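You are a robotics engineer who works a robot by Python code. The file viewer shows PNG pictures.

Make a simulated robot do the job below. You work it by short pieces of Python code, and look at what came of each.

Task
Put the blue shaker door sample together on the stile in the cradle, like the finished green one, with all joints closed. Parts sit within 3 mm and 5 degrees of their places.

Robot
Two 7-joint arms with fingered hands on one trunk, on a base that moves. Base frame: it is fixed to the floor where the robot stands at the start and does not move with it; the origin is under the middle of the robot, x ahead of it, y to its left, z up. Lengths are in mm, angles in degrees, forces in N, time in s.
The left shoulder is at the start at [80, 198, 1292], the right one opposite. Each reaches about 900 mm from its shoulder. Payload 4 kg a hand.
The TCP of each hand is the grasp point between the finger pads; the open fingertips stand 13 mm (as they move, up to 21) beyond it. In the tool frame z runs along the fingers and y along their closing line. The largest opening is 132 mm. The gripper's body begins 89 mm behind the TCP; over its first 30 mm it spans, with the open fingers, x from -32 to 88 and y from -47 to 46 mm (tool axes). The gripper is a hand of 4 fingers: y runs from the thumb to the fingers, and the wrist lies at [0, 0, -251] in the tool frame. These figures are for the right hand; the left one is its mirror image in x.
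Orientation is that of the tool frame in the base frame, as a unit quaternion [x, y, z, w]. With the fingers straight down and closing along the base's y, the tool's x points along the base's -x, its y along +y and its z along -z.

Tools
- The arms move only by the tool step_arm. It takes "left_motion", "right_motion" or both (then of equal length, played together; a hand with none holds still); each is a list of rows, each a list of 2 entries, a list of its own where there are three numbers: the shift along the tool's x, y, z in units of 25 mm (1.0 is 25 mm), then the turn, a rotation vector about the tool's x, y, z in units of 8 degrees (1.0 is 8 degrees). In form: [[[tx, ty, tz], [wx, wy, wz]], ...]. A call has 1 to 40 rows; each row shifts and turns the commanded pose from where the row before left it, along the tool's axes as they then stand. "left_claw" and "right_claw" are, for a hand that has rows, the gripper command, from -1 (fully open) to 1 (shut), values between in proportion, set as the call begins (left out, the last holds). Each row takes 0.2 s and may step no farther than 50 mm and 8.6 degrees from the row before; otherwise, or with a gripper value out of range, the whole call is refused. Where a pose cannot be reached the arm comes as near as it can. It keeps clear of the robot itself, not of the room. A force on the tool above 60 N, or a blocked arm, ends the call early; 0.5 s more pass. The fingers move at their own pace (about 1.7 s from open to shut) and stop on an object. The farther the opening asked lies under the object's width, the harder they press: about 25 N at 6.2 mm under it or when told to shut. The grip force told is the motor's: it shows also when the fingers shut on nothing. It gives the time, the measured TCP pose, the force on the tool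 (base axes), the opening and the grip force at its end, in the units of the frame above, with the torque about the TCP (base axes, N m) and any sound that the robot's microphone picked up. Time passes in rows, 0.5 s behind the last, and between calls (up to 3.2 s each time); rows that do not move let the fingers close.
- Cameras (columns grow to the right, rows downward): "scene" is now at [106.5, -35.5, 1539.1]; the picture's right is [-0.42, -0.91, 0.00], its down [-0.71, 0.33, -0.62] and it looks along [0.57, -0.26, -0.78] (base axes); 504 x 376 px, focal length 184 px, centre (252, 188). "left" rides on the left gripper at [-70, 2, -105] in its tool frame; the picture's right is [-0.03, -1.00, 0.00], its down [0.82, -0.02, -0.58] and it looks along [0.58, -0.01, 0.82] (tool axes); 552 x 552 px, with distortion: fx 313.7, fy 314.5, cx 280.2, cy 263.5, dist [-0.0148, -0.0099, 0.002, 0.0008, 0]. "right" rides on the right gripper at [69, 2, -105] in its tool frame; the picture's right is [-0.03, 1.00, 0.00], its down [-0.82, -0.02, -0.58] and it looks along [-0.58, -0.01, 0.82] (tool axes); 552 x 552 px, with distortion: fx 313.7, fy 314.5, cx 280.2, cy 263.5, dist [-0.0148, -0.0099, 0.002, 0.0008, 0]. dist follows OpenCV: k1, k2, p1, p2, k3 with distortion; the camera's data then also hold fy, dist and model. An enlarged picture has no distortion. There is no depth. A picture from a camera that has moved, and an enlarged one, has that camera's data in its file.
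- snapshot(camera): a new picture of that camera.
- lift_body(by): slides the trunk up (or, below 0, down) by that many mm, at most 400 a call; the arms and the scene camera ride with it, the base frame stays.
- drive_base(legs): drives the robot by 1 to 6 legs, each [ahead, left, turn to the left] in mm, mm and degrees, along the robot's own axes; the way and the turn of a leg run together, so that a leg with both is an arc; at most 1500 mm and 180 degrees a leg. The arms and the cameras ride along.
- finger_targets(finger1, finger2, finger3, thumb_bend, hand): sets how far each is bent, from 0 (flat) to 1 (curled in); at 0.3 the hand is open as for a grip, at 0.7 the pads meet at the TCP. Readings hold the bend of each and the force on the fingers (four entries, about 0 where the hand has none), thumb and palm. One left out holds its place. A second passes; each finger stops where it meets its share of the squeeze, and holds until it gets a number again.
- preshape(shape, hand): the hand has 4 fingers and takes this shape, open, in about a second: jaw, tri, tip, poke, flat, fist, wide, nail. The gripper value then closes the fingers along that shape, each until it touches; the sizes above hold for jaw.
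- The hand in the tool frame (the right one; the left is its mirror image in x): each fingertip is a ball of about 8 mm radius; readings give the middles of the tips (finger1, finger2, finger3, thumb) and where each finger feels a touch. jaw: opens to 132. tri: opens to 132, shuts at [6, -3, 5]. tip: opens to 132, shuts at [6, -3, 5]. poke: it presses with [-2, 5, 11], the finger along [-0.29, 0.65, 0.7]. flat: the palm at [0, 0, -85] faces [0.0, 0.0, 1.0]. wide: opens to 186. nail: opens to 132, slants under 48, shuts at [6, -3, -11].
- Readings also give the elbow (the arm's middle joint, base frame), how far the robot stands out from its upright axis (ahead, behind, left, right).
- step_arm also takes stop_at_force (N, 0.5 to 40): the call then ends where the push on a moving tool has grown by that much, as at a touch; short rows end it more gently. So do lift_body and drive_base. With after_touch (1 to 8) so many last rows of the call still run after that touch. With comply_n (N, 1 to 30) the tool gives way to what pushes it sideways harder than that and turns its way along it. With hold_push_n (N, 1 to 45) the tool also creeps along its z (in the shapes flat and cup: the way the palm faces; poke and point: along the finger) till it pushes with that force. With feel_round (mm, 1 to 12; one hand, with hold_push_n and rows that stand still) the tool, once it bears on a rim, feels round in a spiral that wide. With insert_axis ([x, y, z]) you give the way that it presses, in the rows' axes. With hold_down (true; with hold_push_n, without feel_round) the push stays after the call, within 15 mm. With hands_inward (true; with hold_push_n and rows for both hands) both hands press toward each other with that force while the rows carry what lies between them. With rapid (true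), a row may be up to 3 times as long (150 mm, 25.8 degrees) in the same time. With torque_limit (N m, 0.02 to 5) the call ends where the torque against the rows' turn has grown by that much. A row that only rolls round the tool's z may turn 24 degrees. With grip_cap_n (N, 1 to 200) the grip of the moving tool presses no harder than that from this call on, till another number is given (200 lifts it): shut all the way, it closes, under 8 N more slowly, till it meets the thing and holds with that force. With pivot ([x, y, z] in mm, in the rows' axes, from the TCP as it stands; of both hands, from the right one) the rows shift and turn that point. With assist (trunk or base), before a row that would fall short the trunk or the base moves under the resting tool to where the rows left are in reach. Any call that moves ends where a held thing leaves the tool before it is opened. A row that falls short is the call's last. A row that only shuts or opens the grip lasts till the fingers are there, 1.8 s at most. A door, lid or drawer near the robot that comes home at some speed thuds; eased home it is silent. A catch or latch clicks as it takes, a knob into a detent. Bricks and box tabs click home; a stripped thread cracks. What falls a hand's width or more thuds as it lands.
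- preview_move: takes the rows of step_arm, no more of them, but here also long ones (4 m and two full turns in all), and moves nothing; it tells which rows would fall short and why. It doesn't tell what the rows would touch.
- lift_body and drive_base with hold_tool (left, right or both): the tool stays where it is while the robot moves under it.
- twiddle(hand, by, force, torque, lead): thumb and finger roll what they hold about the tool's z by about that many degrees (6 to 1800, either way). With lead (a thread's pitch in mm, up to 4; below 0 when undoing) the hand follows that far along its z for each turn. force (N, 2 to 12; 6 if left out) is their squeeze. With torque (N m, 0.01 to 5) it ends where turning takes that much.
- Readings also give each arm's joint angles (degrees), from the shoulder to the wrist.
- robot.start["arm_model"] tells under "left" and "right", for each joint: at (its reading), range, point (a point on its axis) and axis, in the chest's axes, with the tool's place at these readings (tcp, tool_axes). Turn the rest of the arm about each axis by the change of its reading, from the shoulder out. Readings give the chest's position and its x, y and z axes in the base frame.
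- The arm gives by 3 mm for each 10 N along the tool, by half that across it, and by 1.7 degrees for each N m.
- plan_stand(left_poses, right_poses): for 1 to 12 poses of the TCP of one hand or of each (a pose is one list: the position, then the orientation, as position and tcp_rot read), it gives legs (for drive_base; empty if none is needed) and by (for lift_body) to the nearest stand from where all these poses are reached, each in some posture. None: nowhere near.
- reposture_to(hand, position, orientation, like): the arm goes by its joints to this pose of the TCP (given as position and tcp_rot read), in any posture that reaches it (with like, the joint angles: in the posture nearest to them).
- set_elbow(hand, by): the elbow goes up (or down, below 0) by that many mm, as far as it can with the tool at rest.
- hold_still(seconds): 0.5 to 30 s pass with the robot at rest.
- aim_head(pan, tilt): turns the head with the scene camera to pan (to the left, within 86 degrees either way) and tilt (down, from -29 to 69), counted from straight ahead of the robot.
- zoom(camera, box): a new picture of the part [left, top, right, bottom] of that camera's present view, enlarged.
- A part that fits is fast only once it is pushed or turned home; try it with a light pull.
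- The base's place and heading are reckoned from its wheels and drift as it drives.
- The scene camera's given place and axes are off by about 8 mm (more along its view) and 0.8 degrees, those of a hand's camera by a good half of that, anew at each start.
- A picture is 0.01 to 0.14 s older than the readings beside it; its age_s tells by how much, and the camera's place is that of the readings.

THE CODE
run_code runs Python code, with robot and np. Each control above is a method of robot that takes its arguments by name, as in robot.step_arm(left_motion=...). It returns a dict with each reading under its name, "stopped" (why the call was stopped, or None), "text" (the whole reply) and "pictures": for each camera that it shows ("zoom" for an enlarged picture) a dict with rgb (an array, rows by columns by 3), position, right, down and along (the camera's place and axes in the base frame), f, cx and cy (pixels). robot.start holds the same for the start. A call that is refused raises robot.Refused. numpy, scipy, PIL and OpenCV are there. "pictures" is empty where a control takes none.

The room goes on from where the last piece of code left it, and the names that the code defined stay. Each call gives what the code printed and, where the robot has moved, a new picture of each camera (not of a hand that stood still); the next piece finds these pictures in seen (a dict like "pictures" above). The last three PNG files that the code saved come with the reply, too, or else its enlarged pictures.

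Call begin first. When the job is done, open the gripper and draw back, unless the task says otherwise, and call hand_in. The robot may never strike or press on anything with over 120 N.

Request:
begin()

```text
The code runs in /workdir/runs/start0.
t: 0.0
left_position: [385.5, 44.7, 945.4]
left_tcp_rot: [0.0, 1.0, 0.0, 0.0]
left_force: [-0.5, 0.0, -0.8]
left_moment: [-0.01, 0.01, -0.02]
left_opening: 131.8
left_grasp_force: 0.0
left_shape: jaw
left_bend: [0.3, 0.3, 0.3, 0.3]
left_finger forces: [0.0, 0.0, 0.0, 0.0, 0.0, 0.1]
left_fingertips: [[-18.5, 74.0, 5.5], [18.2, 73.8, 5.0], [17.1, -74.2, 5.0], [-17.7, -73.9, 5.0]]
left_joint angles: [-26.4, -37.6, 90.6, 65.0, 106.3, 163.3, -137.3]
left_elbow: [128.5, 176.6, 1087.4]
right_position: [402.4, -297.3, 945.2]
right_tcp_rot: [0.0, 1.0, 0.0, -0.001]
right_force: [-1.1, 0.7, -0.4]
right_moment: [0.02, 0.01, 0.0]
right_opening: 132.0
right_grasp_force: 0.0
right_shape: jaw
right_bend: [0.3, 0.3, 0.3, 0.3]
right_finger forces: [0.0, 0.0, 0.1, 0.0, 0.1, 0.0]
right_fingertips: [[18.3, 74.4, 4.5], [-17.8, 74.5, 5.2], [-18.0, -74.1, 5.6], [18.7, -73.9, 5.0]]
right_joint angles: [17.1, -38.7, 90.8, 65.8, 105.8, 163.9, -1.2]
right_elbow: [128.6, -209.0, 1088.1]
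trunk travel left (down, up): [-702.0, 138.0]
robot x, y, heading: [-2.1, -0.6, 0.1]
stands out: [481.0, 275.0, 318.0, 379.0]
chest position: [0.1, -0.5, 1290.7]
chest axes: [[1.0, 0.0, -0.0013], [0.0, 1.0, 0.0005], [0.0013, -0.0005, 1.0]]
head pan, tilt: [-24.9, 51.3]
at 0 s; pictures: scene, right, left
```

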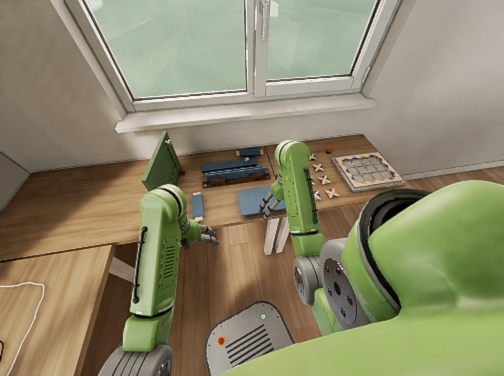

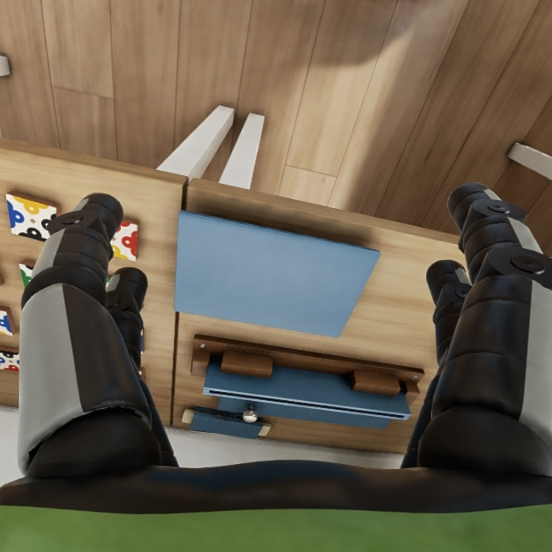

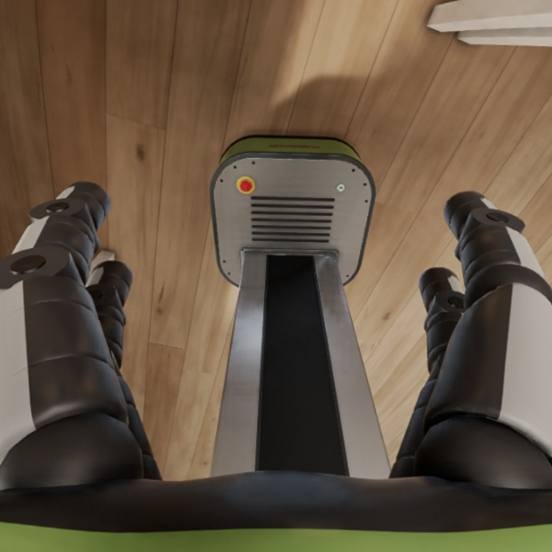

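```python
import json
print(robot.start.keys())
print(robot.start['arm_model'])
r=robot.zoom(camera='scene', box=[130,120,310,240])
print(r['text'])
r=robot.zoom(camera='scene', box=[190,135,280,200])
r=robot.zoom(camera='right', box=[160,300,440,470])
```

```text
dict_keys(['stopped', 'text', 't', 'left_position', 'left_tcp_rot', 'left_force', 'left_moment', 'left_opening', 'left_grasp_force', 'left_shape', 'left_bend', 'left_finger forces', 'left_fingertips', 'left_joint angles', 'left_elbow', 'right_position', 'right_tcp_rot', 'right_force', 'right_moment', 'right_opening', 'right_grasp_force', 'right_shape', 'right_bend', 'right_finger forces', 'right_fingertips', 'right_joint angles', 'right_elbow', 'trunk travel left (down, up)', 'robot x, y, heading', 'stands out', 'chest position', 'chest axes', 'head pan, tilt', 'pictures', 'arm_model'])
{'left': {'at': [-26.35, -37.58, 90.57, 64.95, 106.33, 163.32, -137.31], 'range': [[-107.0, 107.0], [-66.0, 124.0], [-26.0, 95.0], [2.0, 147.0], [-164.0, 164.0], [-164.0, 164.0], [-172.0, 172.0]], 'point': [[78.2, 198.2, 100.2], [78.4, 198.1, 0.1], [-13.2, 243.5, -133.1], [126.5, 174.4, -205.2], [218.9, 128.6, -191.1], [383.0, 47.3, -93.7], [383.1, 47.2, -163.7]], 'axis': [[-0.0013, 0.0005, 1.0], [-0.4439, -0.8961, -0.0001], [-0.4439, -0.8961, -0.0001], [-0.4439, -0.8961, -0.0001], [-0.791, 0.3919, -0.4698], [-0.6374, 0.5874, 0.4986], [-0.0018, 0.0007, 1.0]], 'slides': [False, False, False, False, False, False, False], 'tcp': [383.4, 47.1, -345.0], 'tool_axes': [[-1.0, -0.0001, -0.0018], [-0.0001, 1.0, -0.0007], [0.0018, -0.0007, -1.0]]}, 'right': {'at': [17.05, -38.66, 90.83, 65.84, 105.82, 163.87, -1.23], 'range': [[-107.0, 107.0], [-66.0, 124.0], [-26.0, 95.0], [2.0, 147.0], [-164.0, 164.0], [-164.0, 164.0], [-172.0, 172.0]],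 'point': [[78.2, -196.9, 100.4], [78.4, -196.9, 0.3], [-21.8, -166.2, -130.9], [126.3, -211.6, -205.3], [224.8, -241.9, -191.1], [399.8, -295.5, -93.4], [399.9, -295.5, -163.4]], 'axis': [[0.0013, -0.0005, -1.0], [-0.2932, -0.956, 0.0001], [-0.2932, -0.956, 0.0001], [-0.2932, -0.956, 0.0001], [0.8435, -0.2587, 0.4708], [0.8661, -0.0187, -0.4996], [0.0007, -0.0002, -1.0]], 'slides': [False, False, False, False, False, False, False], 'tcp': [400.0, -295.6, -344.8], 'tool_axes': [[-1.0, 0.0, -0.0007], [0.0, 1.0, -0.0002], [0.0007, -0.0002, -1.0]]}}
2.80 times; it has an f, cx and cy of its own
at 0 s; pictures: 002_zoom.png, 003_zoom.png, 004_zoom.png
```

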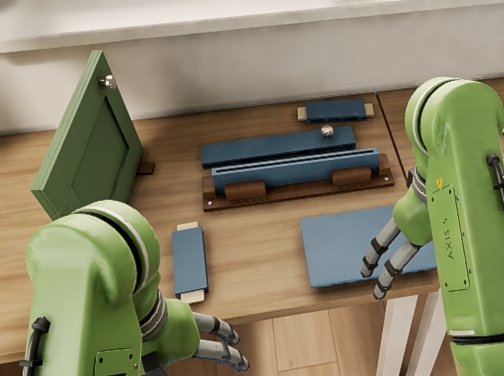

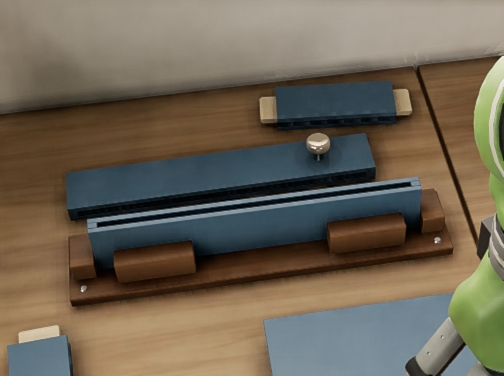

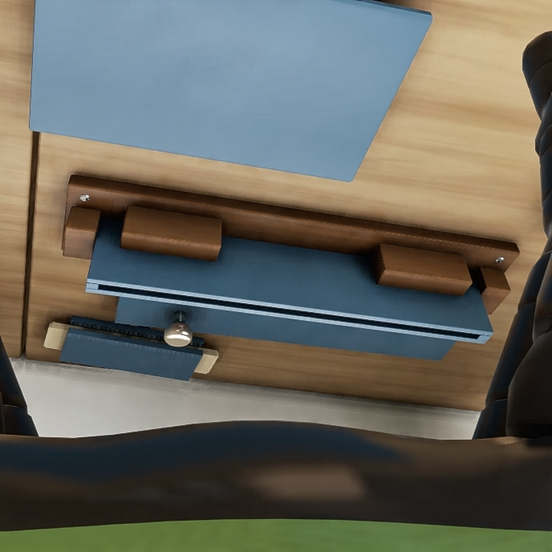

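```python
import numpy as np, cv2
from PIL import Image
from scipy.spatial.transform import Rotation as Rot
np.set_printoptions(precision=2, suppress=True, linewidth=160)
def info(p):
    return {k:v for k,v in p.items() if k!='rgb'}
for k,p in robot.start['pictures'].items(): print(k, info(p))
r=robot.zoom(camera='scene', box=[130,125,214,195]); z1=r['pictures']['zoom']; print(info(z1))
r=robot.zoom(camera='scene', box=[160,170,244,233]); z2=r['pictures']['zoom']
r=robot.zoom(camera='right', box=[175,370,295,460]); z3=r['pictures']['zoom']; print(info(z3))
```

```text
scene {'position': array([ 106.5,  -35.5, 1539.1]), 'right': array([-0.42, -0.91,  0.  ]), 'down': array([-0.71,  0.33, -0.62]), 'along': array([ 0.57, -0.26, -0.78]), 'f': 184.5, 'cx': 252.0, 'cy': 188.0, 'age_s': 0.02}
right {'position': array([ 333.3, -295.5, 1051.6]), 'right': array([0.02, 1.  , 0.  ]), 'down': array([ 0.82, -0.02,  0.58]), 'along': array([ 0.58, -0.01, -0.82]), 'f': 313.7, 'cx': 280.2, 'cy': 263.5, 'fy': 314.5, 'dist': array([-0.01, -0.01,  0.  ,  0.  ,  0.  ]), 'model': 'radial', 'age_s': 0.023}
left {'position': array([ 454.6,   46.6, 1049.9]), 'right': array([ 0.02, -1.  ,  0.  ]), 'down': array([-0.82, -0.02,  0.58]), 'along': array([-0.58, -0.02, -0.82]), 'f': 313.7, 'cx': 280.2, 'cy': 263.5, 'fy': 314.5, 'dist': array([-0.01, -0.01,  0.  ,  0.  ,  0.  ]), 'model': 'radial', 'age_s': 0.029}
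{'position': array([ 106.5,  -35.5, 1539.1]), 'right': array([-0.42, -0.91,  0.  ]), 'down': array([-0.71,  0.33, -0.62]), 'along': array([ 0.57, -0.26, -0.78]), 'f': 991.0, 'cx': 681.7, 'cy': 338.4, 'age_s': 0.02}
{'position': array([ 333.3, -295.5, 1051.6]), 'right': array([0.02, 1.  , 0.  ]), 'down': array([ 0.82, -0.02,  0.58]), 'along': array([ 0.58, -0.01, -0.82]), 'f': 1431.8, 'cx': 484.3, 'cy': -416.8, 'age_s': 0.023}
at 0 s; pictures: 005_zoom.png, 006_zoom.png, 007_zoom.png
```

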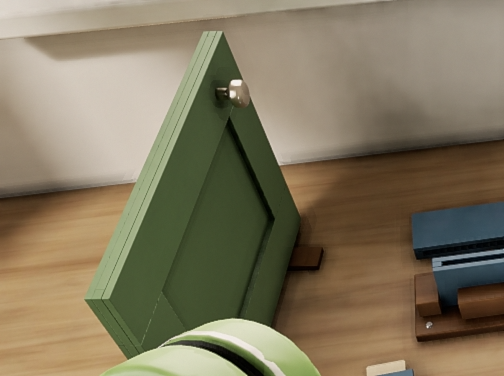

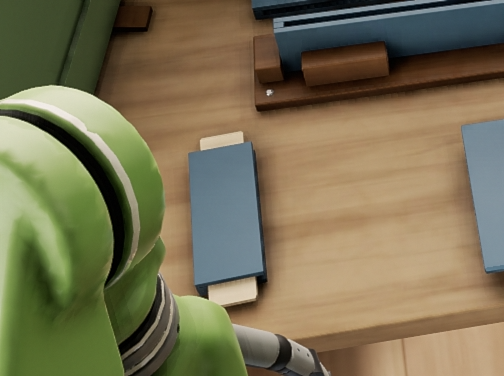

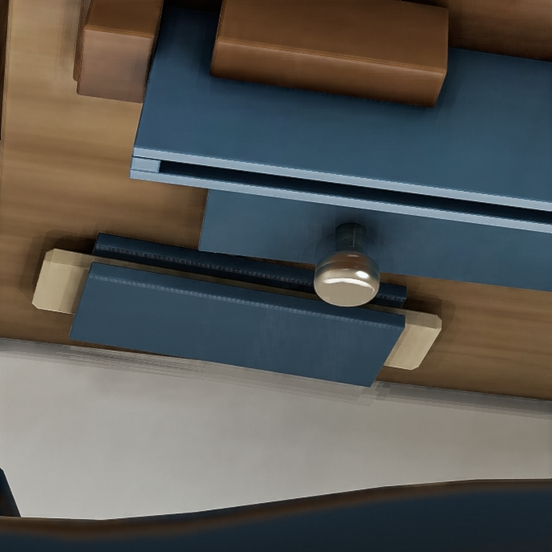

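```python
def ray(p,u,v):
    f=p['f']; fy=p.get('fy',f)
    if 'dist' in p and p['dist'] is not None:
        K=np.array([[f,0,p['cx']],[0,fy,p['cy']],[0,0,1.]])
        x,y=cv2.undistortPoints(np.array([[[u,v]]],float),K,np.array(p['dist'],float))[0,0]
    else:
        x=(u-p['cx'])/f; y=(v-p['cy'])/fy
    d=x*np.array(p['right'])+y*np.array(p['down'])+np.array(p['along'])
    return np.array(p['position'],float), d/np.linalg.norm(d)
def proj(p,X):
    X=np.atleast_2d(np.array(X,float))-np.array(p['position'])
    M=np.array([p['right'],p['down'],p['along']]).T
    c=np.linalg.solve(M,X.T).T
    x=c[:,0]/c[:,2]; y=c[:,1]/c[:,2]
    if 'dist' in p and p['dist'] is not None:
        k1,k2,p1,p2,k3=p['dist']; r2=x*x+y*y
        s=1+k1*r2+k2*r2**2+k3*r2**3
        x,y=x*s+2*p1*x*y+p2*(r2+2*x*x), y*s+p1*(r2+2*y*y)+2*p2*x*y
    return np.stack([p['cx']+p['f']*x,p['cy']+p.get('fy',p['f'])*y],1)
def onz(p,u,v,z):
    o,d=ray(p,u,v); return o+d*(z-o[2])/d[2]
def tri(*obs):
    A=np.zeros((3,3)); b=np.zeros(3); rs=[]
    for p,u,v in obs:
        o,d=ray(p,u,v); P=np.eye(3)-np.outer(d,d); A+=P; b+=P@o; rs.append((o,P))
    X=np.linalg.solve(A,b)
    return X, np.array([np.linalg.norm(P@(X-o)) for o,P in rs])
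S0=robot.start['pictures']['scene']; R0=robot.start['pictures']['right']
zA=robot.zoom(camera='scene', box=[190,135,280,200])['pictures']['zoom']
zB=robot.zoom(camera='right', box=[160,300,440,470])['pictures']['zoom']
print(list(zA['right']),list(zB['right']))
print('knob',tri((zA,318,144),(zB,178,335)))
print('screw L',tri((zA,84,288),(zB,500,260)))
print('screw R',tri((zA,437,240),(zB,85,198)))
print('stile top near L',tri((zA,88,233),(zB,493,333)))
print('stile top near R',tri((zA,422,190),(zB,87,280)))
print('panel far L',tri((zA,264,320),(zB,355,180)))
```

```text
[np.float64(-0.4214), np.float64(-0.9069), np.float64(0.0001)] [np.float64(0.024), np.float64(0.9997), np.float64(0.0012)]
knob (array([ 908.39, -369.07,  735.15]), array([3.9, 3.9]))
screw L (array([825.6 , -71.47, 718.25]), array([5.7, 5.7]))
screw R (array([ 750.72, -440.3 ,  698.7 ]), array([3.78, 3.78]))
stile top near L (array([845.51, -92.32, 773.81]), array([4.67, 4.67]))
stile top near R (array([ 769.4 , -427.74,  765.1 ]), array([2.94, 2.94]))
panel far L (array([ 692.9 , -217.66,  739.69]), array([6.38, 6.38]))
at 0 s; pictures: 008_zoom.png, 009_zoom.png
```

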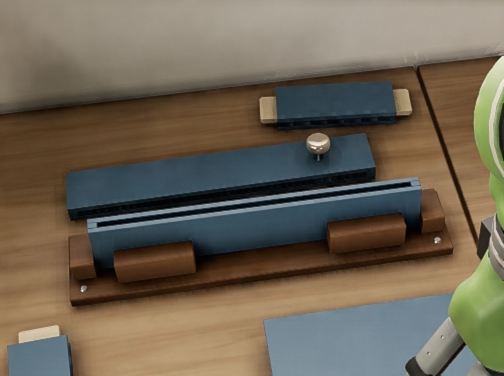

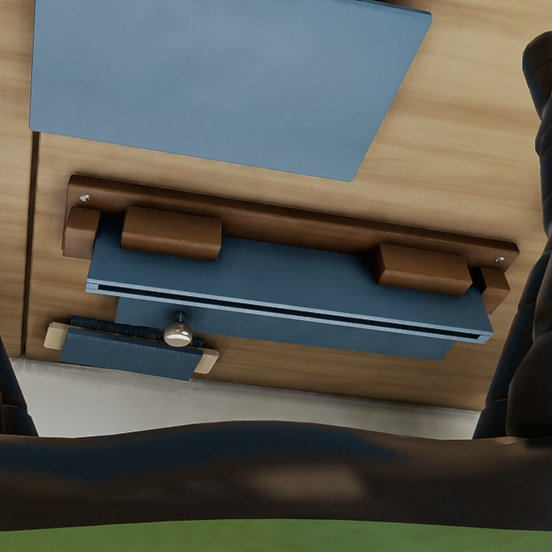

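```python
def save(p,name,scale=1):
    im=Image.fromarray(np.array(p['rgb'] if isinstance(p,dict) else p,np.uint8))
    if scale!=1: im=im.resize((int(im.width*scale),int(im.height*scale)),Image.LANCZOS)
    im.save(name)
ZT=712
for nm,(u,v) in dict(frontL=(110,244),frontmid=(240,222),frontR=(400,189),backL=(30,173),backR=(365,134),leftTableCorner=(112,246),leftTableEdge=(75,375),leg1=(268,254),leg2=(280,250)).items():
    print(nm,onz(S0,u,v,0 if nm.startswith('leg') else ZT))
robot.aim_head(pan=20,tilt=60)
a=robot.snapshot(camera='scene')['pictures']['scene']; save(a,'a.png',2)
robot.aim_head(pan=-10,tilt=55)
b=robot.snapshot(camera='scene')['pictures']['scene']; save(b,'b.png',2)
```

```text
frontL [681.28 420.16 712.  ]
frontmid [ 533.07 -167.73  712.  ]
frontR [  342.25 -1077.36   712.  ]
backL [1385.36  871.31  712.  ]
backR [  817.6  -1298.77   712.  ]
leftTableCorner [666.94 411.71 712.  ]
leftTableEdge [253.6  514.83 712.  ]
leg1 [ 528.52 -378.4     0.  ]
leg2 [ 515.59 -485.76    0.  ]
at 3 s; pictures: scene, a.png, b.png
```

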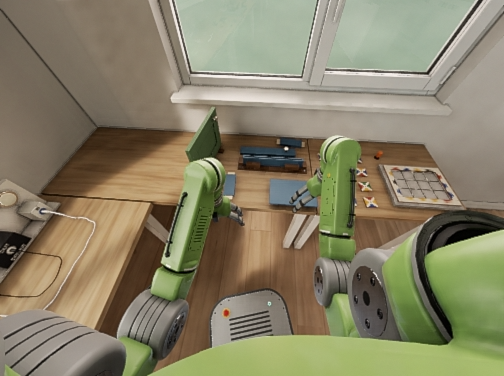

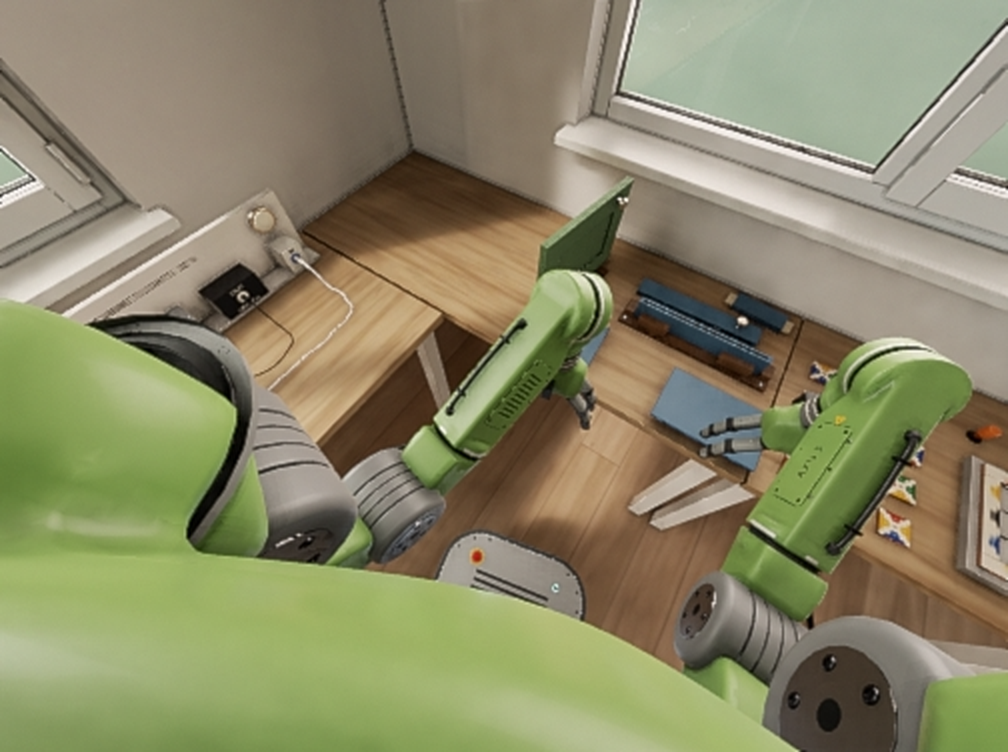

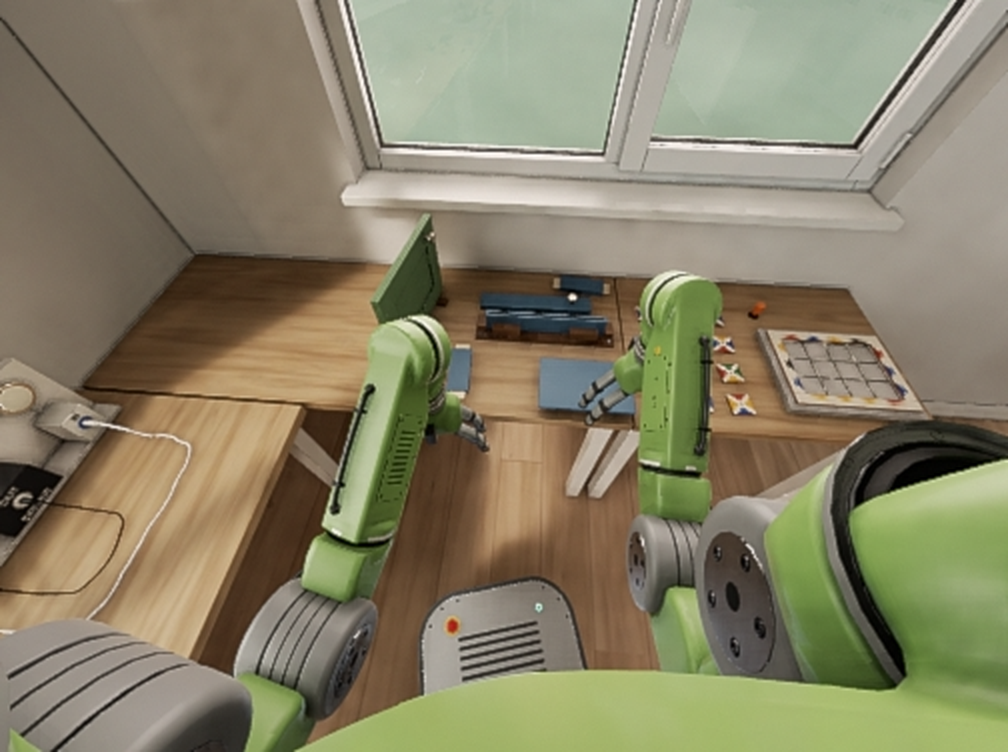

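```python
ST={}
def upd(r):
    for k,v in r.items():
        if k not in('pictures','text'): ST[k]=v
    return r
upd(robot.start)
def pose(h): return np.array(ST[h+'_position'],float), Rot.from_quat(ST[h+'_tcp_rot']).as_matrix()
def rows_between(p0,R0,p1,R1,step=30,dang=6,n=None):
    rv=Rot.from_matrix(R0.T@R1).as_rotvec()
    if n is None:
        n=int(max(1,np.ceil(np.linalg.norm(p1-p0)/step),np.ceil(np.degrees(np.linalg.norm(rv))/dang)))
    rows=[]; R=R0.copy(); dR=Rot.from_rotvec(rv/n).as_matrix()
    for i in range(n):
        t=R.T@((p1-p0)/n)
        rows.append([list(map(float,t/25)),list(map(float,np.degrees(rv/n)/8))]); R=R@dR
    return rows
def path_rows(h,wps,step=30,dang=6,start=None):
    p,R=start if start is not None else pose(h); rows=[]
    for (p1,R1) in wps:
        p1=p if p1 is None else np.array(p1,float); R1=R if R1 is None else R1
        rows+=rows_between(p,R,p1,R1,step,dang); p,R=p1,R1
    return rows
ZR=[[0,0,0],[0,0,0]]
def brief(r,hs=('left','right')):
    s=f"t={r.get('t')} stopped={r.get('stopped')}"
    for h in hs:
        if h+'_position' in r:
            R=Rot.from_quat(r[h+'_tcp_rot']).as_matrix()
            s+=f"\n {h}: p={r[h+'_position']} x={R[:,0].round(3).tolist()} z={R[:,2].round(3).tolist()} F={r[h+'_force']} M={r[h+'_moment']} open={r[h+'_opening']} grip={r[h+'_grasp_force']} q={r[h+'_joint angles']} elbow={r[h+'_elbow']}"
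    print(s)
def Rz(a): return Rot.from_euler('z',a,degrees=True).as_matrix()
def Rax(ax,a): ax=np.array(ax,float); return Rot.from_rotvec(ax/np.linalg.norm(ax)*np.radians(a)).as_matrix()
def Rxz(x,z):
    z=np.array(z,float); z/=np.linalg.norm(z); x=np.array(x,float); x=x-z*(x@z); x/=np.linalg.norm(x); return np.array([x,np.cross(z,x),z]).T
L0=robot.start['pictures']['left']
print('estop',tri((S0,220.5,341),(L0,246,185)))
print('btn',tri((S0,263,317),(L0,341,188)))
for uv in [(290,137),(225,160),(213,200),(215,260),(375,200),(362,270)]: print(uv,onz(L0,*uv,215))
print('edge',onz(R0,0,146,712),onz(R0,185,180,712),onz(R0,455,235,712))
print('leg feet',onz(R0,228,105,0),onz(R0,258,113,0),onz(R0,515,145,0),onz(L0,440,5,0),onz(L0,465,35,0))
```

```text
estop (array([154.57, 124.45, 283.63]), array([0.55, 0.55]))
btn (array([ 151.87, -122.13,  279.9 ]), array([3.32, 3.32]))
(290, 137) [257.93  15.36 215.  ]
(225, 160) [195.65 185.21 215.  ]
(213, 200) [ 80.86 228.03 215.  ]
(215, 260) [-127.61  241.87  215.  ]
(375, 200) [  92.08 -235.08  215.  ]
(362, 270) [-156.33 -241.12  215.  ]
edge [ 410.75 -596.86  712.  ] [ 455.5  -404.59  712.  ] [533.83 -81.28 712.  ]
leg feet [ 480.73 -456.75    0.  ] [ 505.67 -366.92    0.  ] [616.07 469.28   0.  ] [ 555.86 -373.54    0.  ] [ 493.29 -462.28    0.  ]
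at 3 s; pictures: none, as the robot has not moved
```

```python
def step(h,rows,claw=None,**kw):
    r=None
    for i in range(0,len(rows),40):
        a={h+'_motion':rows[i:i+40]}
        if claw is not None: a[h+'_claw']=claw
        r=upd(robot.step_arm(**a,**kw))
        if r['stopped']: break
    return r
def go(h,p=None,R=None,stepmm=30,dang=6,claw=None,quiet=False,**kw):
    r=step(h,path_rows(h,[(p,R)],stepmm,dang),claw,**kw)
    if not quiet: brief(r,(h,))
    return r
def prev(h,wps,start=None):
    rows=path_rows(h,wps,100,20,start)
    r=robot.preview_move(**{h+'_motion':rows}); print(r['text']); return r
p,R=pose('left')
prev('left',[([350,120,960],Rz(90)@R),([350,150,960],Rz(180)@R)])
```

```text
left hand would fall short: row 4, 5, 6, 7, 8, 9, 10 (row 4: joint 3, 6 at its end (1 is at the shoulder); short by 12.0 mm and 12.0 degrees; the last pose is in reach with the trunk moved by 50.0 mm; with assist the robot looks for a place from which the rows are in reach)
left fingertips at the last pose, as now bent (base frame): [[331.0, 78.0, 956.0], [367.0, 78.0, 956.0], [367.0, 226.0, 956.0], [331.0, 226.0, 956.0]]
at 3 s; pictures: scene
```

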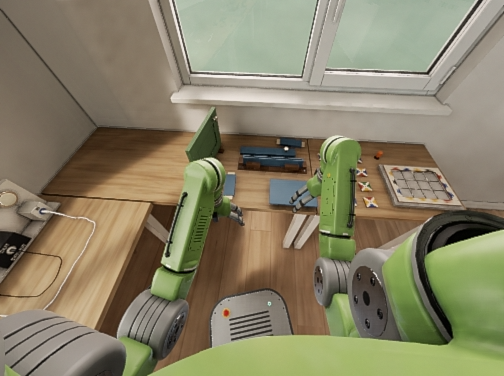

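```python
from scipy.optimize import least_squares
AM=robot.start['arm_model']
def fk_chest(h,q,pts=False):
    m=AM[h]; T=np.eye(4); P=[]
    for i in range(7):
        a=np.array(m['axis'][i]); c=np.array(m['point'][i])
        P.append((T@np.r_[c,1])[:3])
        Ri=Rax(a,q[i]-m['at'][i]); Ti=np.eye(4); Ti[:3,:3]=Ri; Ti[:3,3]=c-Ri@c; T=T@Ti
    p=(T@np.r_[m['tcp'],1])[:3]; R=T[:3,:3]@np.array(m['tool_axes']).T
    return (p,R,np.array(P)) if pts else (p,R)
def chest(): return np.array(ST['chest position']), np.array(ST['chest axes']).T
def fk(h,q,ch=None):
    c,C=ch or chest(); p,R,P=fk_chest(h,q,True); return c+C@p, C@R, c+P@C.T
for h in('left','right'): print(fk(h,ST[h+'_joint angles'])[:2])
p,R=pose('left')
prev('left',[([400,110,940],Rz(90)@R),([410,150,940],Rz(180)@R)])
```

```text
(array([383.12,  46.62, 945.59]), array([[-1.,  0.,  0.],
       [ 0.,  1., -0.],
       [-0., -0., -1.]]))
(array([ 399.11, -296.04,  944.57]), array([[-1.,  0., -0.],
       [ 0.,  1.,  0.],
       [ 0.,  0., -1.]]))
every row is in reach
left fingertips at the last pose, as now bent (base frame): [[391.0, 78.0, 936.0], [427.0, 78.0, 936.0], [427.0, 226.0, 936.0], [391.0, 226.0, 936.0]]
at 3 s; pictures: scene
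```

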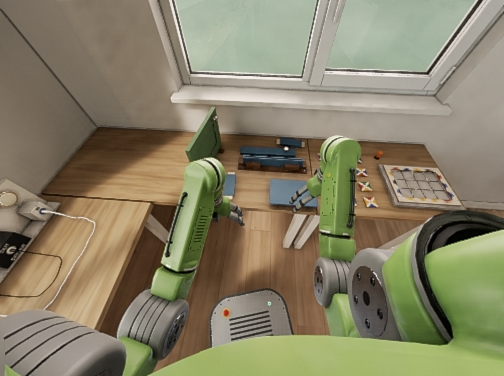

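```python
p,R=pose('left')
r=step('left',path_rows('left',[([400,110,940],Rz(90)@R),([410,150,940],Rz(180)@R)],30,7)); brief(r)
r=upd(robot.lift_body(by=60)); brief(r)
L1=robot.snapshot(camera='left')['pictures']['left']; R1=robot.snapshot(camera='right')['pictures']['right']; S1=robot.snapshot(camera='scene')['pictures']['scene']
print(r['text'])
```

```text
t=9.1 stopped=None
 left: p=[410.0, 150.7, 941.0] x=[1.0, -0.002, -0.0] z=[0.0, 0.002, -1.0] F=[0.1, 0.0, -0.4] M=[0.03, -0.01, 0.02] open=131.8 grip=0.0 q=[-7.9, -39.1, 88.6, 68.9, 104.7, 165.0, 22.6] elbow=[126.2, 190.6, 1080.3]
 right: p=[402.4, -297.1, 945.6] x=[-1.0, -0.0, 0.004] z=[-0.004, 0.002, -1.0] F=[-0.1, -0.6, 0.1] M=[-0.04, -0.04, -0.03] open=132.0 grip=0.1 q=[17.1, -38.7, 91.0, 65.6, 105.8, 164.0, -1.3] elbow=[128.6, -209.0, 1088.1]
t=10.4 stopped=None
 left: p=[409.1, 152.6, 1000.5] x=[1.0, -0.002, -0.0] z=[0.0, 0.002, -1.0] F=[-0.1, -0.1, 0.1] M=[-0.02, 0.0, 0.02] open=131.8 grip=0.0 q=[-8.0, -40.4, 91.2, 67.1, 106.4, 163.1, 24.4] elbow=[125.2, 189.6, 1139.7]
 right: p=[403.3, -296.5, 1005.4] x=[-1.0, 0.0, 0.004] z=[-0.004, 0.0, -1.0] F=[0.1, 0.4, 0.1] M=[-0.01, -0.02, -0.03] open=132.0 grip=0.1 q=[17.1, -39.3, 92.8, 64.4, 106.2, 163.4, -0.9] elbow=[127.5, -211.3, 1143.2]
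t: 10.4
left_position: [409.1, 152.6, 1000.5]
left_tcp_rot: [1.0, -0.001, 0.0, -0.001]
left_force: [-0.1, -0.1, 0.1]
left_moment: [-0.02, 0.0, 0.02]
left_opening: 131.8
left_grasp_force: 0.0
left_shape: jaw
left_bend: [0.3, 0.3, 0.3, 0.3]
left_finger forces: [0.1, 0.0, 0.1, 0.0, 0.0, 0.1]
left_fingertips: [[-18.5, 74.0, 5.5], [18.2, 73.8, 5.0], [17.1, -74.2, 5.0], [-17.7, -73.9, 5.0]]
left_joint angles: [-8.0, -40.4, 91.2, 67.1, 106.4, 163.1, 24.4]
left_elbow: [125.2, 189.6, 1139.7]
right_position: [403.3, -296.5, 1005.4]
right_tcp_rot: [0.0, 1.0, 0.0, -0.002]
right_force: [0.1, 0.4, 0.1]
right_moment: [-0.01, -0.02, -0.03]
right_opening: 132.0
right_grasp_force: 0.1
right_shape: jaw
right_bend: [0.3, 0.3, 0.3, 0.3]
right_finger forces: [0.0, 0.0, 0.0, 0.1, 0.1, 0.1]
right_fingertips: [[18.3, 74.4, 4.5], [-17.8, 74.5, 5.2], [-18.0, -74.1, 5.6], [18.7, -73.9, 5.0]]
right_joint angles: [17.1, -39.3, 92.8, 64.4, 106.2, 163.4, -0.9]
right_elbow: [127.5, -211.3, 1143.2]
trunk travel left (down, up): [-762.0, 78.0]
robot x, y, heading: [-2.1, -0.6, 0.1]
stands out: [468.0, 275.0, 275.0, 379.0]
chest position: [0.9, 0.0, 1347.9]
chest axes: [[1.0, 0.0, -0.0015], [0.0, 1.0, 0.0003], [0.0015, -0.0003, 1.0]]
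head pan, tilt: [-10.0, 54.9]
at 10 s; pictures: scene, right, left
```

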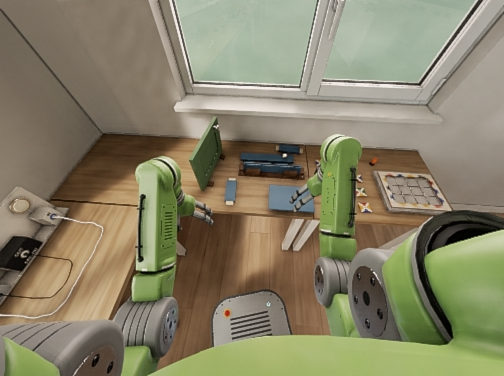

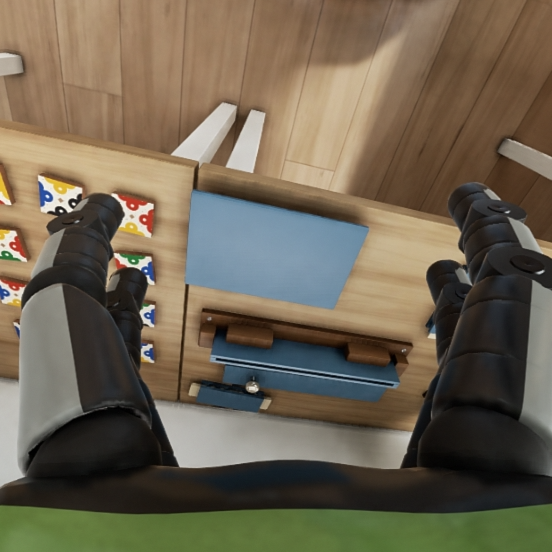

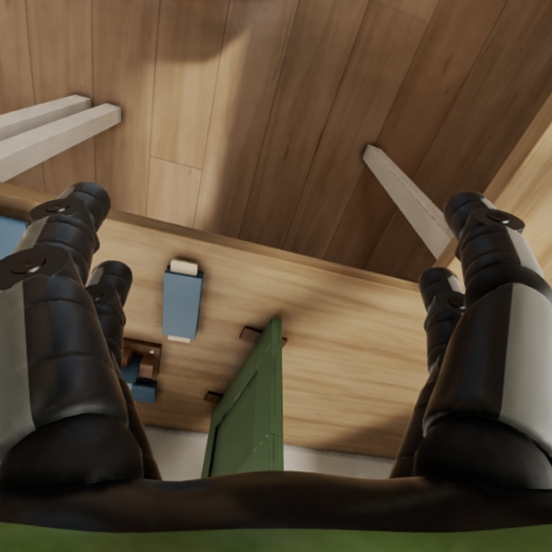

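```python
zS=robot.zoom(camera='scene', box=[170,110,310,215])['pictures']['zoom']
zL=robot.zoom(camera='left', box=[110,240,330,480])['pictures']['zoom']
zR=robot.zoom(camera='right', box=[170,170,450,420])['pictures']['zoom']
```

```text
at 10 s; pictures: 025_zoom.png, 026_zoom.png, 027_zoom.png
```

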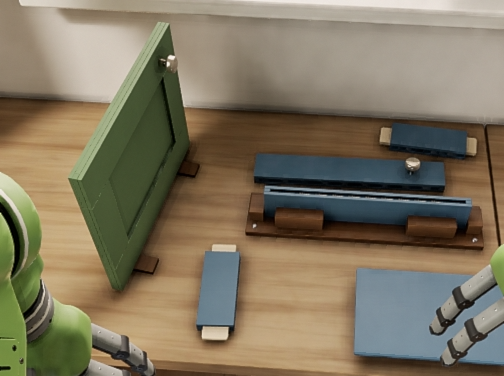

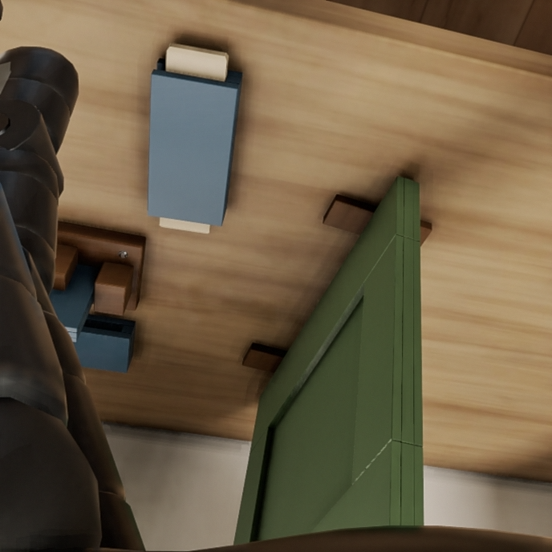

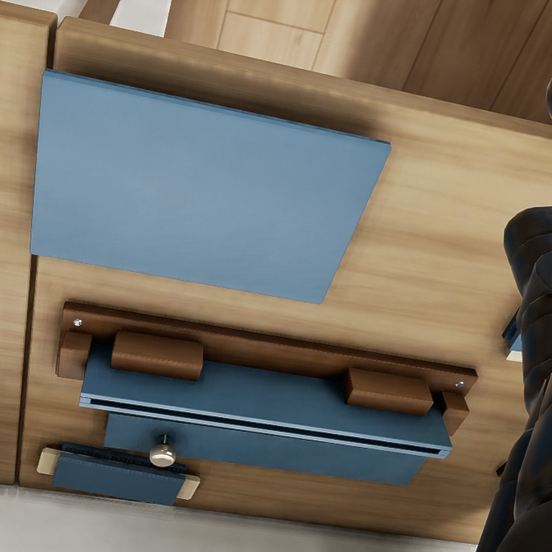

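```python
HD=-13.3
def W(X): return Rz(-HD)@np.array(X,float)
def T(nm,*o):
    X,e=tri(*o); print(nm,X,'W',W(X),e); return X
g=T('green near bottom',(zS,120,291),(zL,400,177))
T('rail far right top',(zS,241,253),(zL,148,215)); T('rail far left top',(zS,205,251),(zL,223,225))
T('rail near right top',(zS,234,324),(zL,152,72)); T('rail near left top',(zS,196,323),(zL,238,89))
T('screw L',(zS,254,226),(zL,123,254),(zR,460,384))
T('screw R',(zS,475,240),(zR,78,322),(zB,85,198))
T('panel farL',(zS,357,268),(zR,322,303),(zB,355,180))
T('panel nearL',(zS,355,354),(zR,390,149))
T('knob',(zS,412,163),(zR,162,457))
T('far rail',(zS,392,125),(zR,176,506))
for z in (950,975,1000): print(z,W(onz(zS,75,181,z)),W(onz(zS,165,24,z)))
print(W(ST['left_position']),W(ST['right_position']))
```

```text
green near bottom [728.22 151.88 721.82] W [673.75 315.34 721.82] [6.4 6.4]
rail far right top [763.85 -43.39 730.51] W [753.34 133.49 730.51] [4.53 4.53]
rail far left top [778.6   12.73 727.98] W [754.79 191.51 727.98] [6.24 6.24]
rail near right top [628.63 -15.14 731.16] W [615.26 129.88 731.16] [6.53 6.53]
rail near left top [640.1   40.61 732.35] W [613.59 186.78 732.35] [6.3 6.3]
screw L [816.46 -73.59 724.13] W [811.49 116.22 724.13] [8.75 5.13 5.19]
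screw R [ 748.6  -438.26  697.17] W [ 829.35 -254.29  697.17] [4.25 3.92 1.51]
panel farL [ 697.06 -216.07  732.28] W [728.07 -49.92 732.28] [7.39 3.83 4.06]
panel nearL [ 547.21 -180.64  736.95] W [574.09 -49.91 736.95] [3.32 3.32]
knob [ 918.94 -370.72  726.55] W [ 979.58 -149.38  726.55] [3.33 3.33]
far rail [1032.97 -364.16  716.67] W [1089.04 -116.76  716.67] [3.98 3.98]
950 [698.48 335.89 950.  ] [1049.24  276.1   950.  ]
975 [675.48 323.21 975.  ] [1012.54  265.76  975.  ]
1000 [ 652.48  310.54 1000.  ] [ 975.83  255.42 1000.  ]
[ 363.02  242.62 1000.5 ] [ 460.69 -195.77 1005.4 ]
at 10 s; pictures: none, as the robot has not moved
```

```python
r=upd(robot.drive_base(legs=[[0,0,-13.4],[250,-50,0]])); brief(r); print(r['robot x, y, heading'], r['stands out'], r['chest position'])
r=upd(robot.aim_head(pan=0,tilt=55))
```

```text
t=13.8 stopped=None
 left: p=[663.5, -57.0, 1002.2] x=[0.972, -0.234, -0.002] z=[-0.002, 0.002, -1.0] F=[0.4, 1.3, -0.6] M=[-0.01, -0.01, 0.0] open=131.8 grip=0.1 q=[-7.9, -40.4, 91.4, 67.0, 106.4, 163.2, 24.3] elbow=[397.4, 49.6, 1145.2]
 right: p=[553.6, -491.7, 1006.1] x=[-0.972, 0.234, 0.004] z=[-0.004, 0.002, -1.0] F=[-0.2, -0.5, 0.0] M=[0.01, 0.01, -0.01] open=132.0 grip=0.1 q=[17.1, -39.4, 92.9, 64.4, 106.2, 163.5, -0.9] elbow=[304.7, -346.7, 1147.5]
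[226.6, -109.3, -13.1] [469.0, 275.0, 275.0, 380.0] [233.1, -110.1, 1348.2]
at 15 s; pictures: scene, right, left
```

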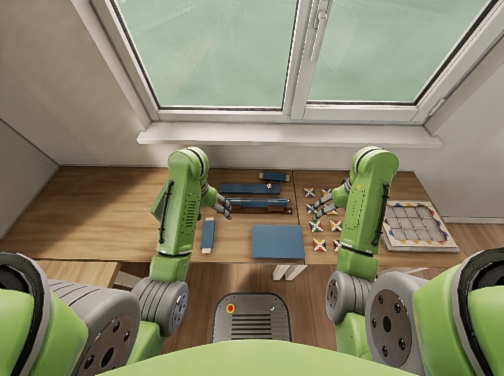

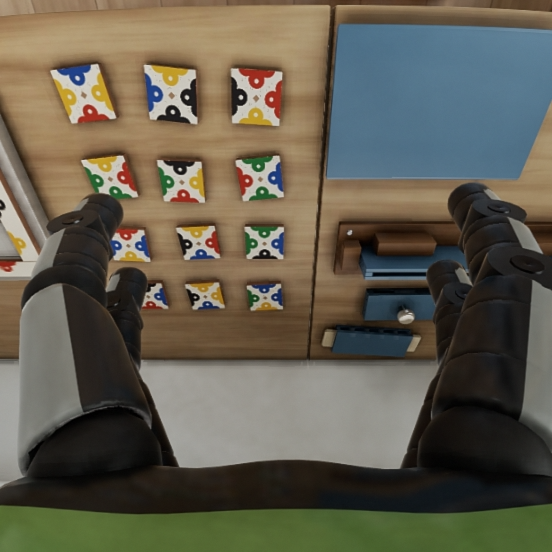

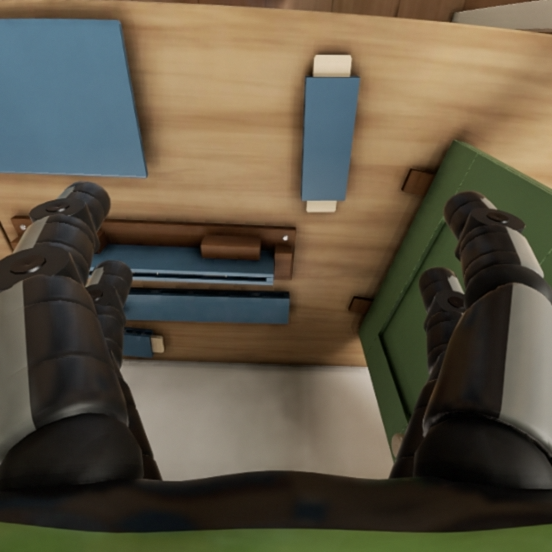

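```python
import time
WB=Rz(-HD)
def toW(r):
    o={}
    for k,v in r.items():
        if k.endswith('_position') or k.endswith('_force') and not k.endswith('grasp_force') or k.endswith('_moment') or k.endswith('_elbow') or k=='chest position':
            o[k]=(WB@np.array(v,float)).round(2).tolist()
        elif k.endswith('_tcp_rot'): o[k]=Rot.from_matrix(WB@Rot.from_quat(v).as_matrix()).as_quat().tolist()
        elif k=='chest axes': o[k]=(np.array(v)@WB.T).tolist()
        elif k=='pictures': o[k]={c:picW(p) for c,p in v.items()}
        else: o[k]=v
    return o
def picW(p):
    q=dict(p)
    for k in('position','right','down','along'): q[k]=WB@np.array(p[k],float)
    return q
def upd(r):
    r=toW(r)
    for k,v in r.items():
        if k not in('pictures','text'): ST[k]=v
    return r
r=upd(robot.hold_still(seconds=0.5)); brief(r); print(ST['chest position'])
def snap(c):
    p=picW(robot.snapshot(camera=c)['pictures'][c]); p['cam']=c; return p
def zoom(c,box):
    p=picW(robot.zoom(camera=c,box=[int(round(b)) for b in box])['pictures']['zoom']); p['cam']=c; return p
s=robot.snapshot(camera='right'); print(s.keys(), s['text'])
print(s['pictures']['right']['position'].tolist(), s['pictures']['right']['along'].tolist())
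def RH(h,yaw=0,pitch=0,roll=0):
    # hand down, camera on the robot's side; pitch>0 swings the fingers forward; yaw about vertical; roll about forward axis
    R0=Rxz([-1,0,0] if h=='right' else [1,0,0],[0,0,-1])
    return Rz(yaw)@Rax([1,0,0],roll)@Rax([0,-1,0],pitch)@R0
def ik(h,p,R,q0=None,ch=None):
    q0=np.array(ST[h+'_joint angles'] if q0 is None else q0,float); rg=np.array(AM[h]['range'])
    def f(q):
        pp,RR,_=fk(h,q,ch); return np.r_[pp-p,np.degrees(Rot.from_matrix(RR@R.T).as_rotvec())*3,(q-q0)*0.002]
    s=least_squares(f,np.clip(q0,rg[:,0]+.1,rg[:,1]-.1),bounds=(rg[:,0],rg[:,1]))
    return s.x, np.linalg.norm(s.fun[:6])
print(fk('right',ST['right_joint angles'])[0])
viewsR=[([700,-330,920],RH('right',0,0)),([720,-220,900],RH('right',0,-15)),([740,-250,880],RH('right',-45,0)),([720,-330,870],RH('right',-90,0)),([740,-280,880],RH('right',45,0)),([700,-250,880],RH('right',90,0)),([700,-300,870],RH('right',0,20))]
prev('right',viewsR)
```

```text
t=15.4 stopped=None
 left: p=[658.94, 97.5, 1002.4] x=[1.0, -0.004, 0.0] z=[0.0, -0.0, -1.0] F=[-0.44, -0.31, 1.4] M=[0.01, 0.01, -0.03] open=131.8 grip=0.1 q=[-7.9, -40.4, 91.3, 67.0, 106.4, 163.2, 24.3] elbow=[375.33, 139.69, 1145.2]
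 right: p=[651.31, -350.98, 1005.4] x=[-1.0, 0.004, 0.004] z=[-0.004, 0.002, -1.0] F=[-0.51, -0.02, -0.8] M=[0.02, 0.0, 0.0] open=132.0 grip=0.0 q=[17.1, -39.4, 92.9, 64.4, 106.2, 163.5, -0.9] elbow=[376.29, -267.3, 1147.5]
[249.84, -54.07, 1347.9]
dict_keys(['stopped', 'text', 'taken', 'pictures']) taken
[485.2, -475.1, 1111.1] [0.5559, -0.1455, -0.8185]
[ 648.59 -351.05 1006.99]
every row is in reach
right fingertips at the last pose, as now bent (base frame): [[613.0, -377.0, 860.0], [646.0, -385.0, 873.0], [613.0, -529.0, 873.0], [580.0, -521.0, 860.0]]
at 15 s; pictures: scene
```

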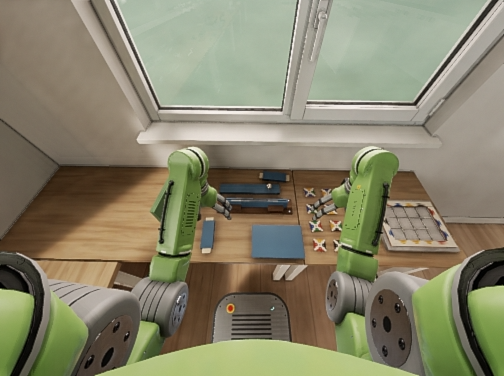

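```python
CAL={'left':[],'right':[]}
def grab(h):
    r=upd(robot.hold_still(seconds=0.5)); p=snap(h); p['tcp']=pose(h); p['q']=list(ST[h+'_joint angles']); return p
def sheet(ims,name,cols=3,rot=False,scale=1):
    ims=[np.array(i['rgb'] if isinstance(i,dict) else i,np.uint8) for i in ims]
    if rot: ims=[i[::-1,::-1] for i in ims]
    H=max(i.shape[0] for i in ims); Wd=max(i.shape[1] for i in ims); rows=(len(ims)+cols-1)//cols
    o=np.zeros((rows*H,cols*Wd,3),np.uint8)
    for k,i in enumerate(ims): o[k//cols*H:k//cols*H+i.shape[0],k%cols*Wd:k%cols*Wd+i.shape[1]]=i
    save(o,name,scale)
CAL['right'].append(grab('right')); CAL['left'].append(grab('left'))
for p,R in viewsR:
    r=go('right',p,R,dang=7)
    if r['stopped']: break
    CAL['right'].append(grab('right'))
sheet(CAL['right'],'a.png',4,scale=0.8)
```

```text
t=18.3 stopped=None
 right: p=[699.81, -329.24, 920.0] x=[-1.0, 0.004, 0.004] z=[-0.004, 0.002, -1.0] F=[-0.95, -0.33, 0.5] M=[-0.01, -0.02, 0.02] open=132.0 grip=0.1 q=[11.9, -22.5, 67.8, 65.7, 122.8, 144.3, 20.9] elbow=[407.98, -266.18, 1097.5]
t=20.1 stopped=None
 right: p=[720.23, -220.01, 899.3] x=[-0.967, 0.001, 0.255] z=[-0.255, -0.004, -0.967] F=[-0.7, -1.81, 0.9] M=[0.02, -0.03, -0.01] open=132.0 grip=0.1 q=[-4.4, -5.1, 64.0, 40.6, 117.9, 151.5, 31.2] elbow=[478.98, -240.97, 1132.3]
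t=22.5 stopped=None
 right: p=[738.95, -248.78, 880.9] x=[-0.712, 0.702, -0.003] z=[0.001, -0.002, -1.0] F=[0.05, -0.19, -0.3] M=[-0.02, 0.01, 0.0] open=132.0 grip=0.0 q=[-0.5, -7.9, 44.9, 71.3, 127.2, 138.3, 82.2] elbow=[438.25, -252.55, 1073.3]
t=24.9 stopped=None
 right: p=[718.5, -332.22, 871.6] x=[-0.001, 1.0, -0.0] z=[-0.003, -0.0, -1.0] F=[-0.35, -0.7, 0.0] M=[0.01, -0.01, 0.03] open=132.0 grip=0.0 q=[11.4, -6.9, 38.0, 77.6, 126.0, 139.8, 114.5] elbow=[425.27, -271.96, 1059.9]
t=29.8 stopped=None
 right: p=[739.91, -279.79, 879.6] x=[-0.709, -0.706, 0.004] z=[-0.003, -0.002, -1.0] F=[-0.06, 0.7, -0.1] M=[0.0, -0.01, 0.02] open=132.0 grip=0.1 q=[3.7, -12.0, 55.0, 61.2, 132.1, 131.3, -6.6] elbow=[434.58, -255.27, 1090.7]
t=32.1 stopped=None
 right: p=[699.53, -248.95, 880.1] x=[0.007, -1.0, -0.004] z=[-0.002, 0.004, -1.0] F=[-0.1, -0.44, -0.3] M=[0.02, 0.01, 0.0] open=132.0 grip=0.0 q=[-0.4, -24.7, 64.4, 62.9, 134.1, 128.6, -46.3] elbow=[393.97, -251.72, 1099.9]
t=35.7 stopped=None
 right: p=[698.8, -300.19, 870.4] x=[-0.939, 0.004, -0.343] z=[0.343, -0.002, -0.939] F=[-0.31, -1.31, -0.1] M=[0.02, 0.0, -0.03] open=132.0 grip=0.1 q=[9.6, -31.3, 43.9, 93.0, 150.9, 103.5, 48.3] elbow=[310.93, -249.05, 1060.2]
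at 36 s; pictures: scene, right, a.png
```

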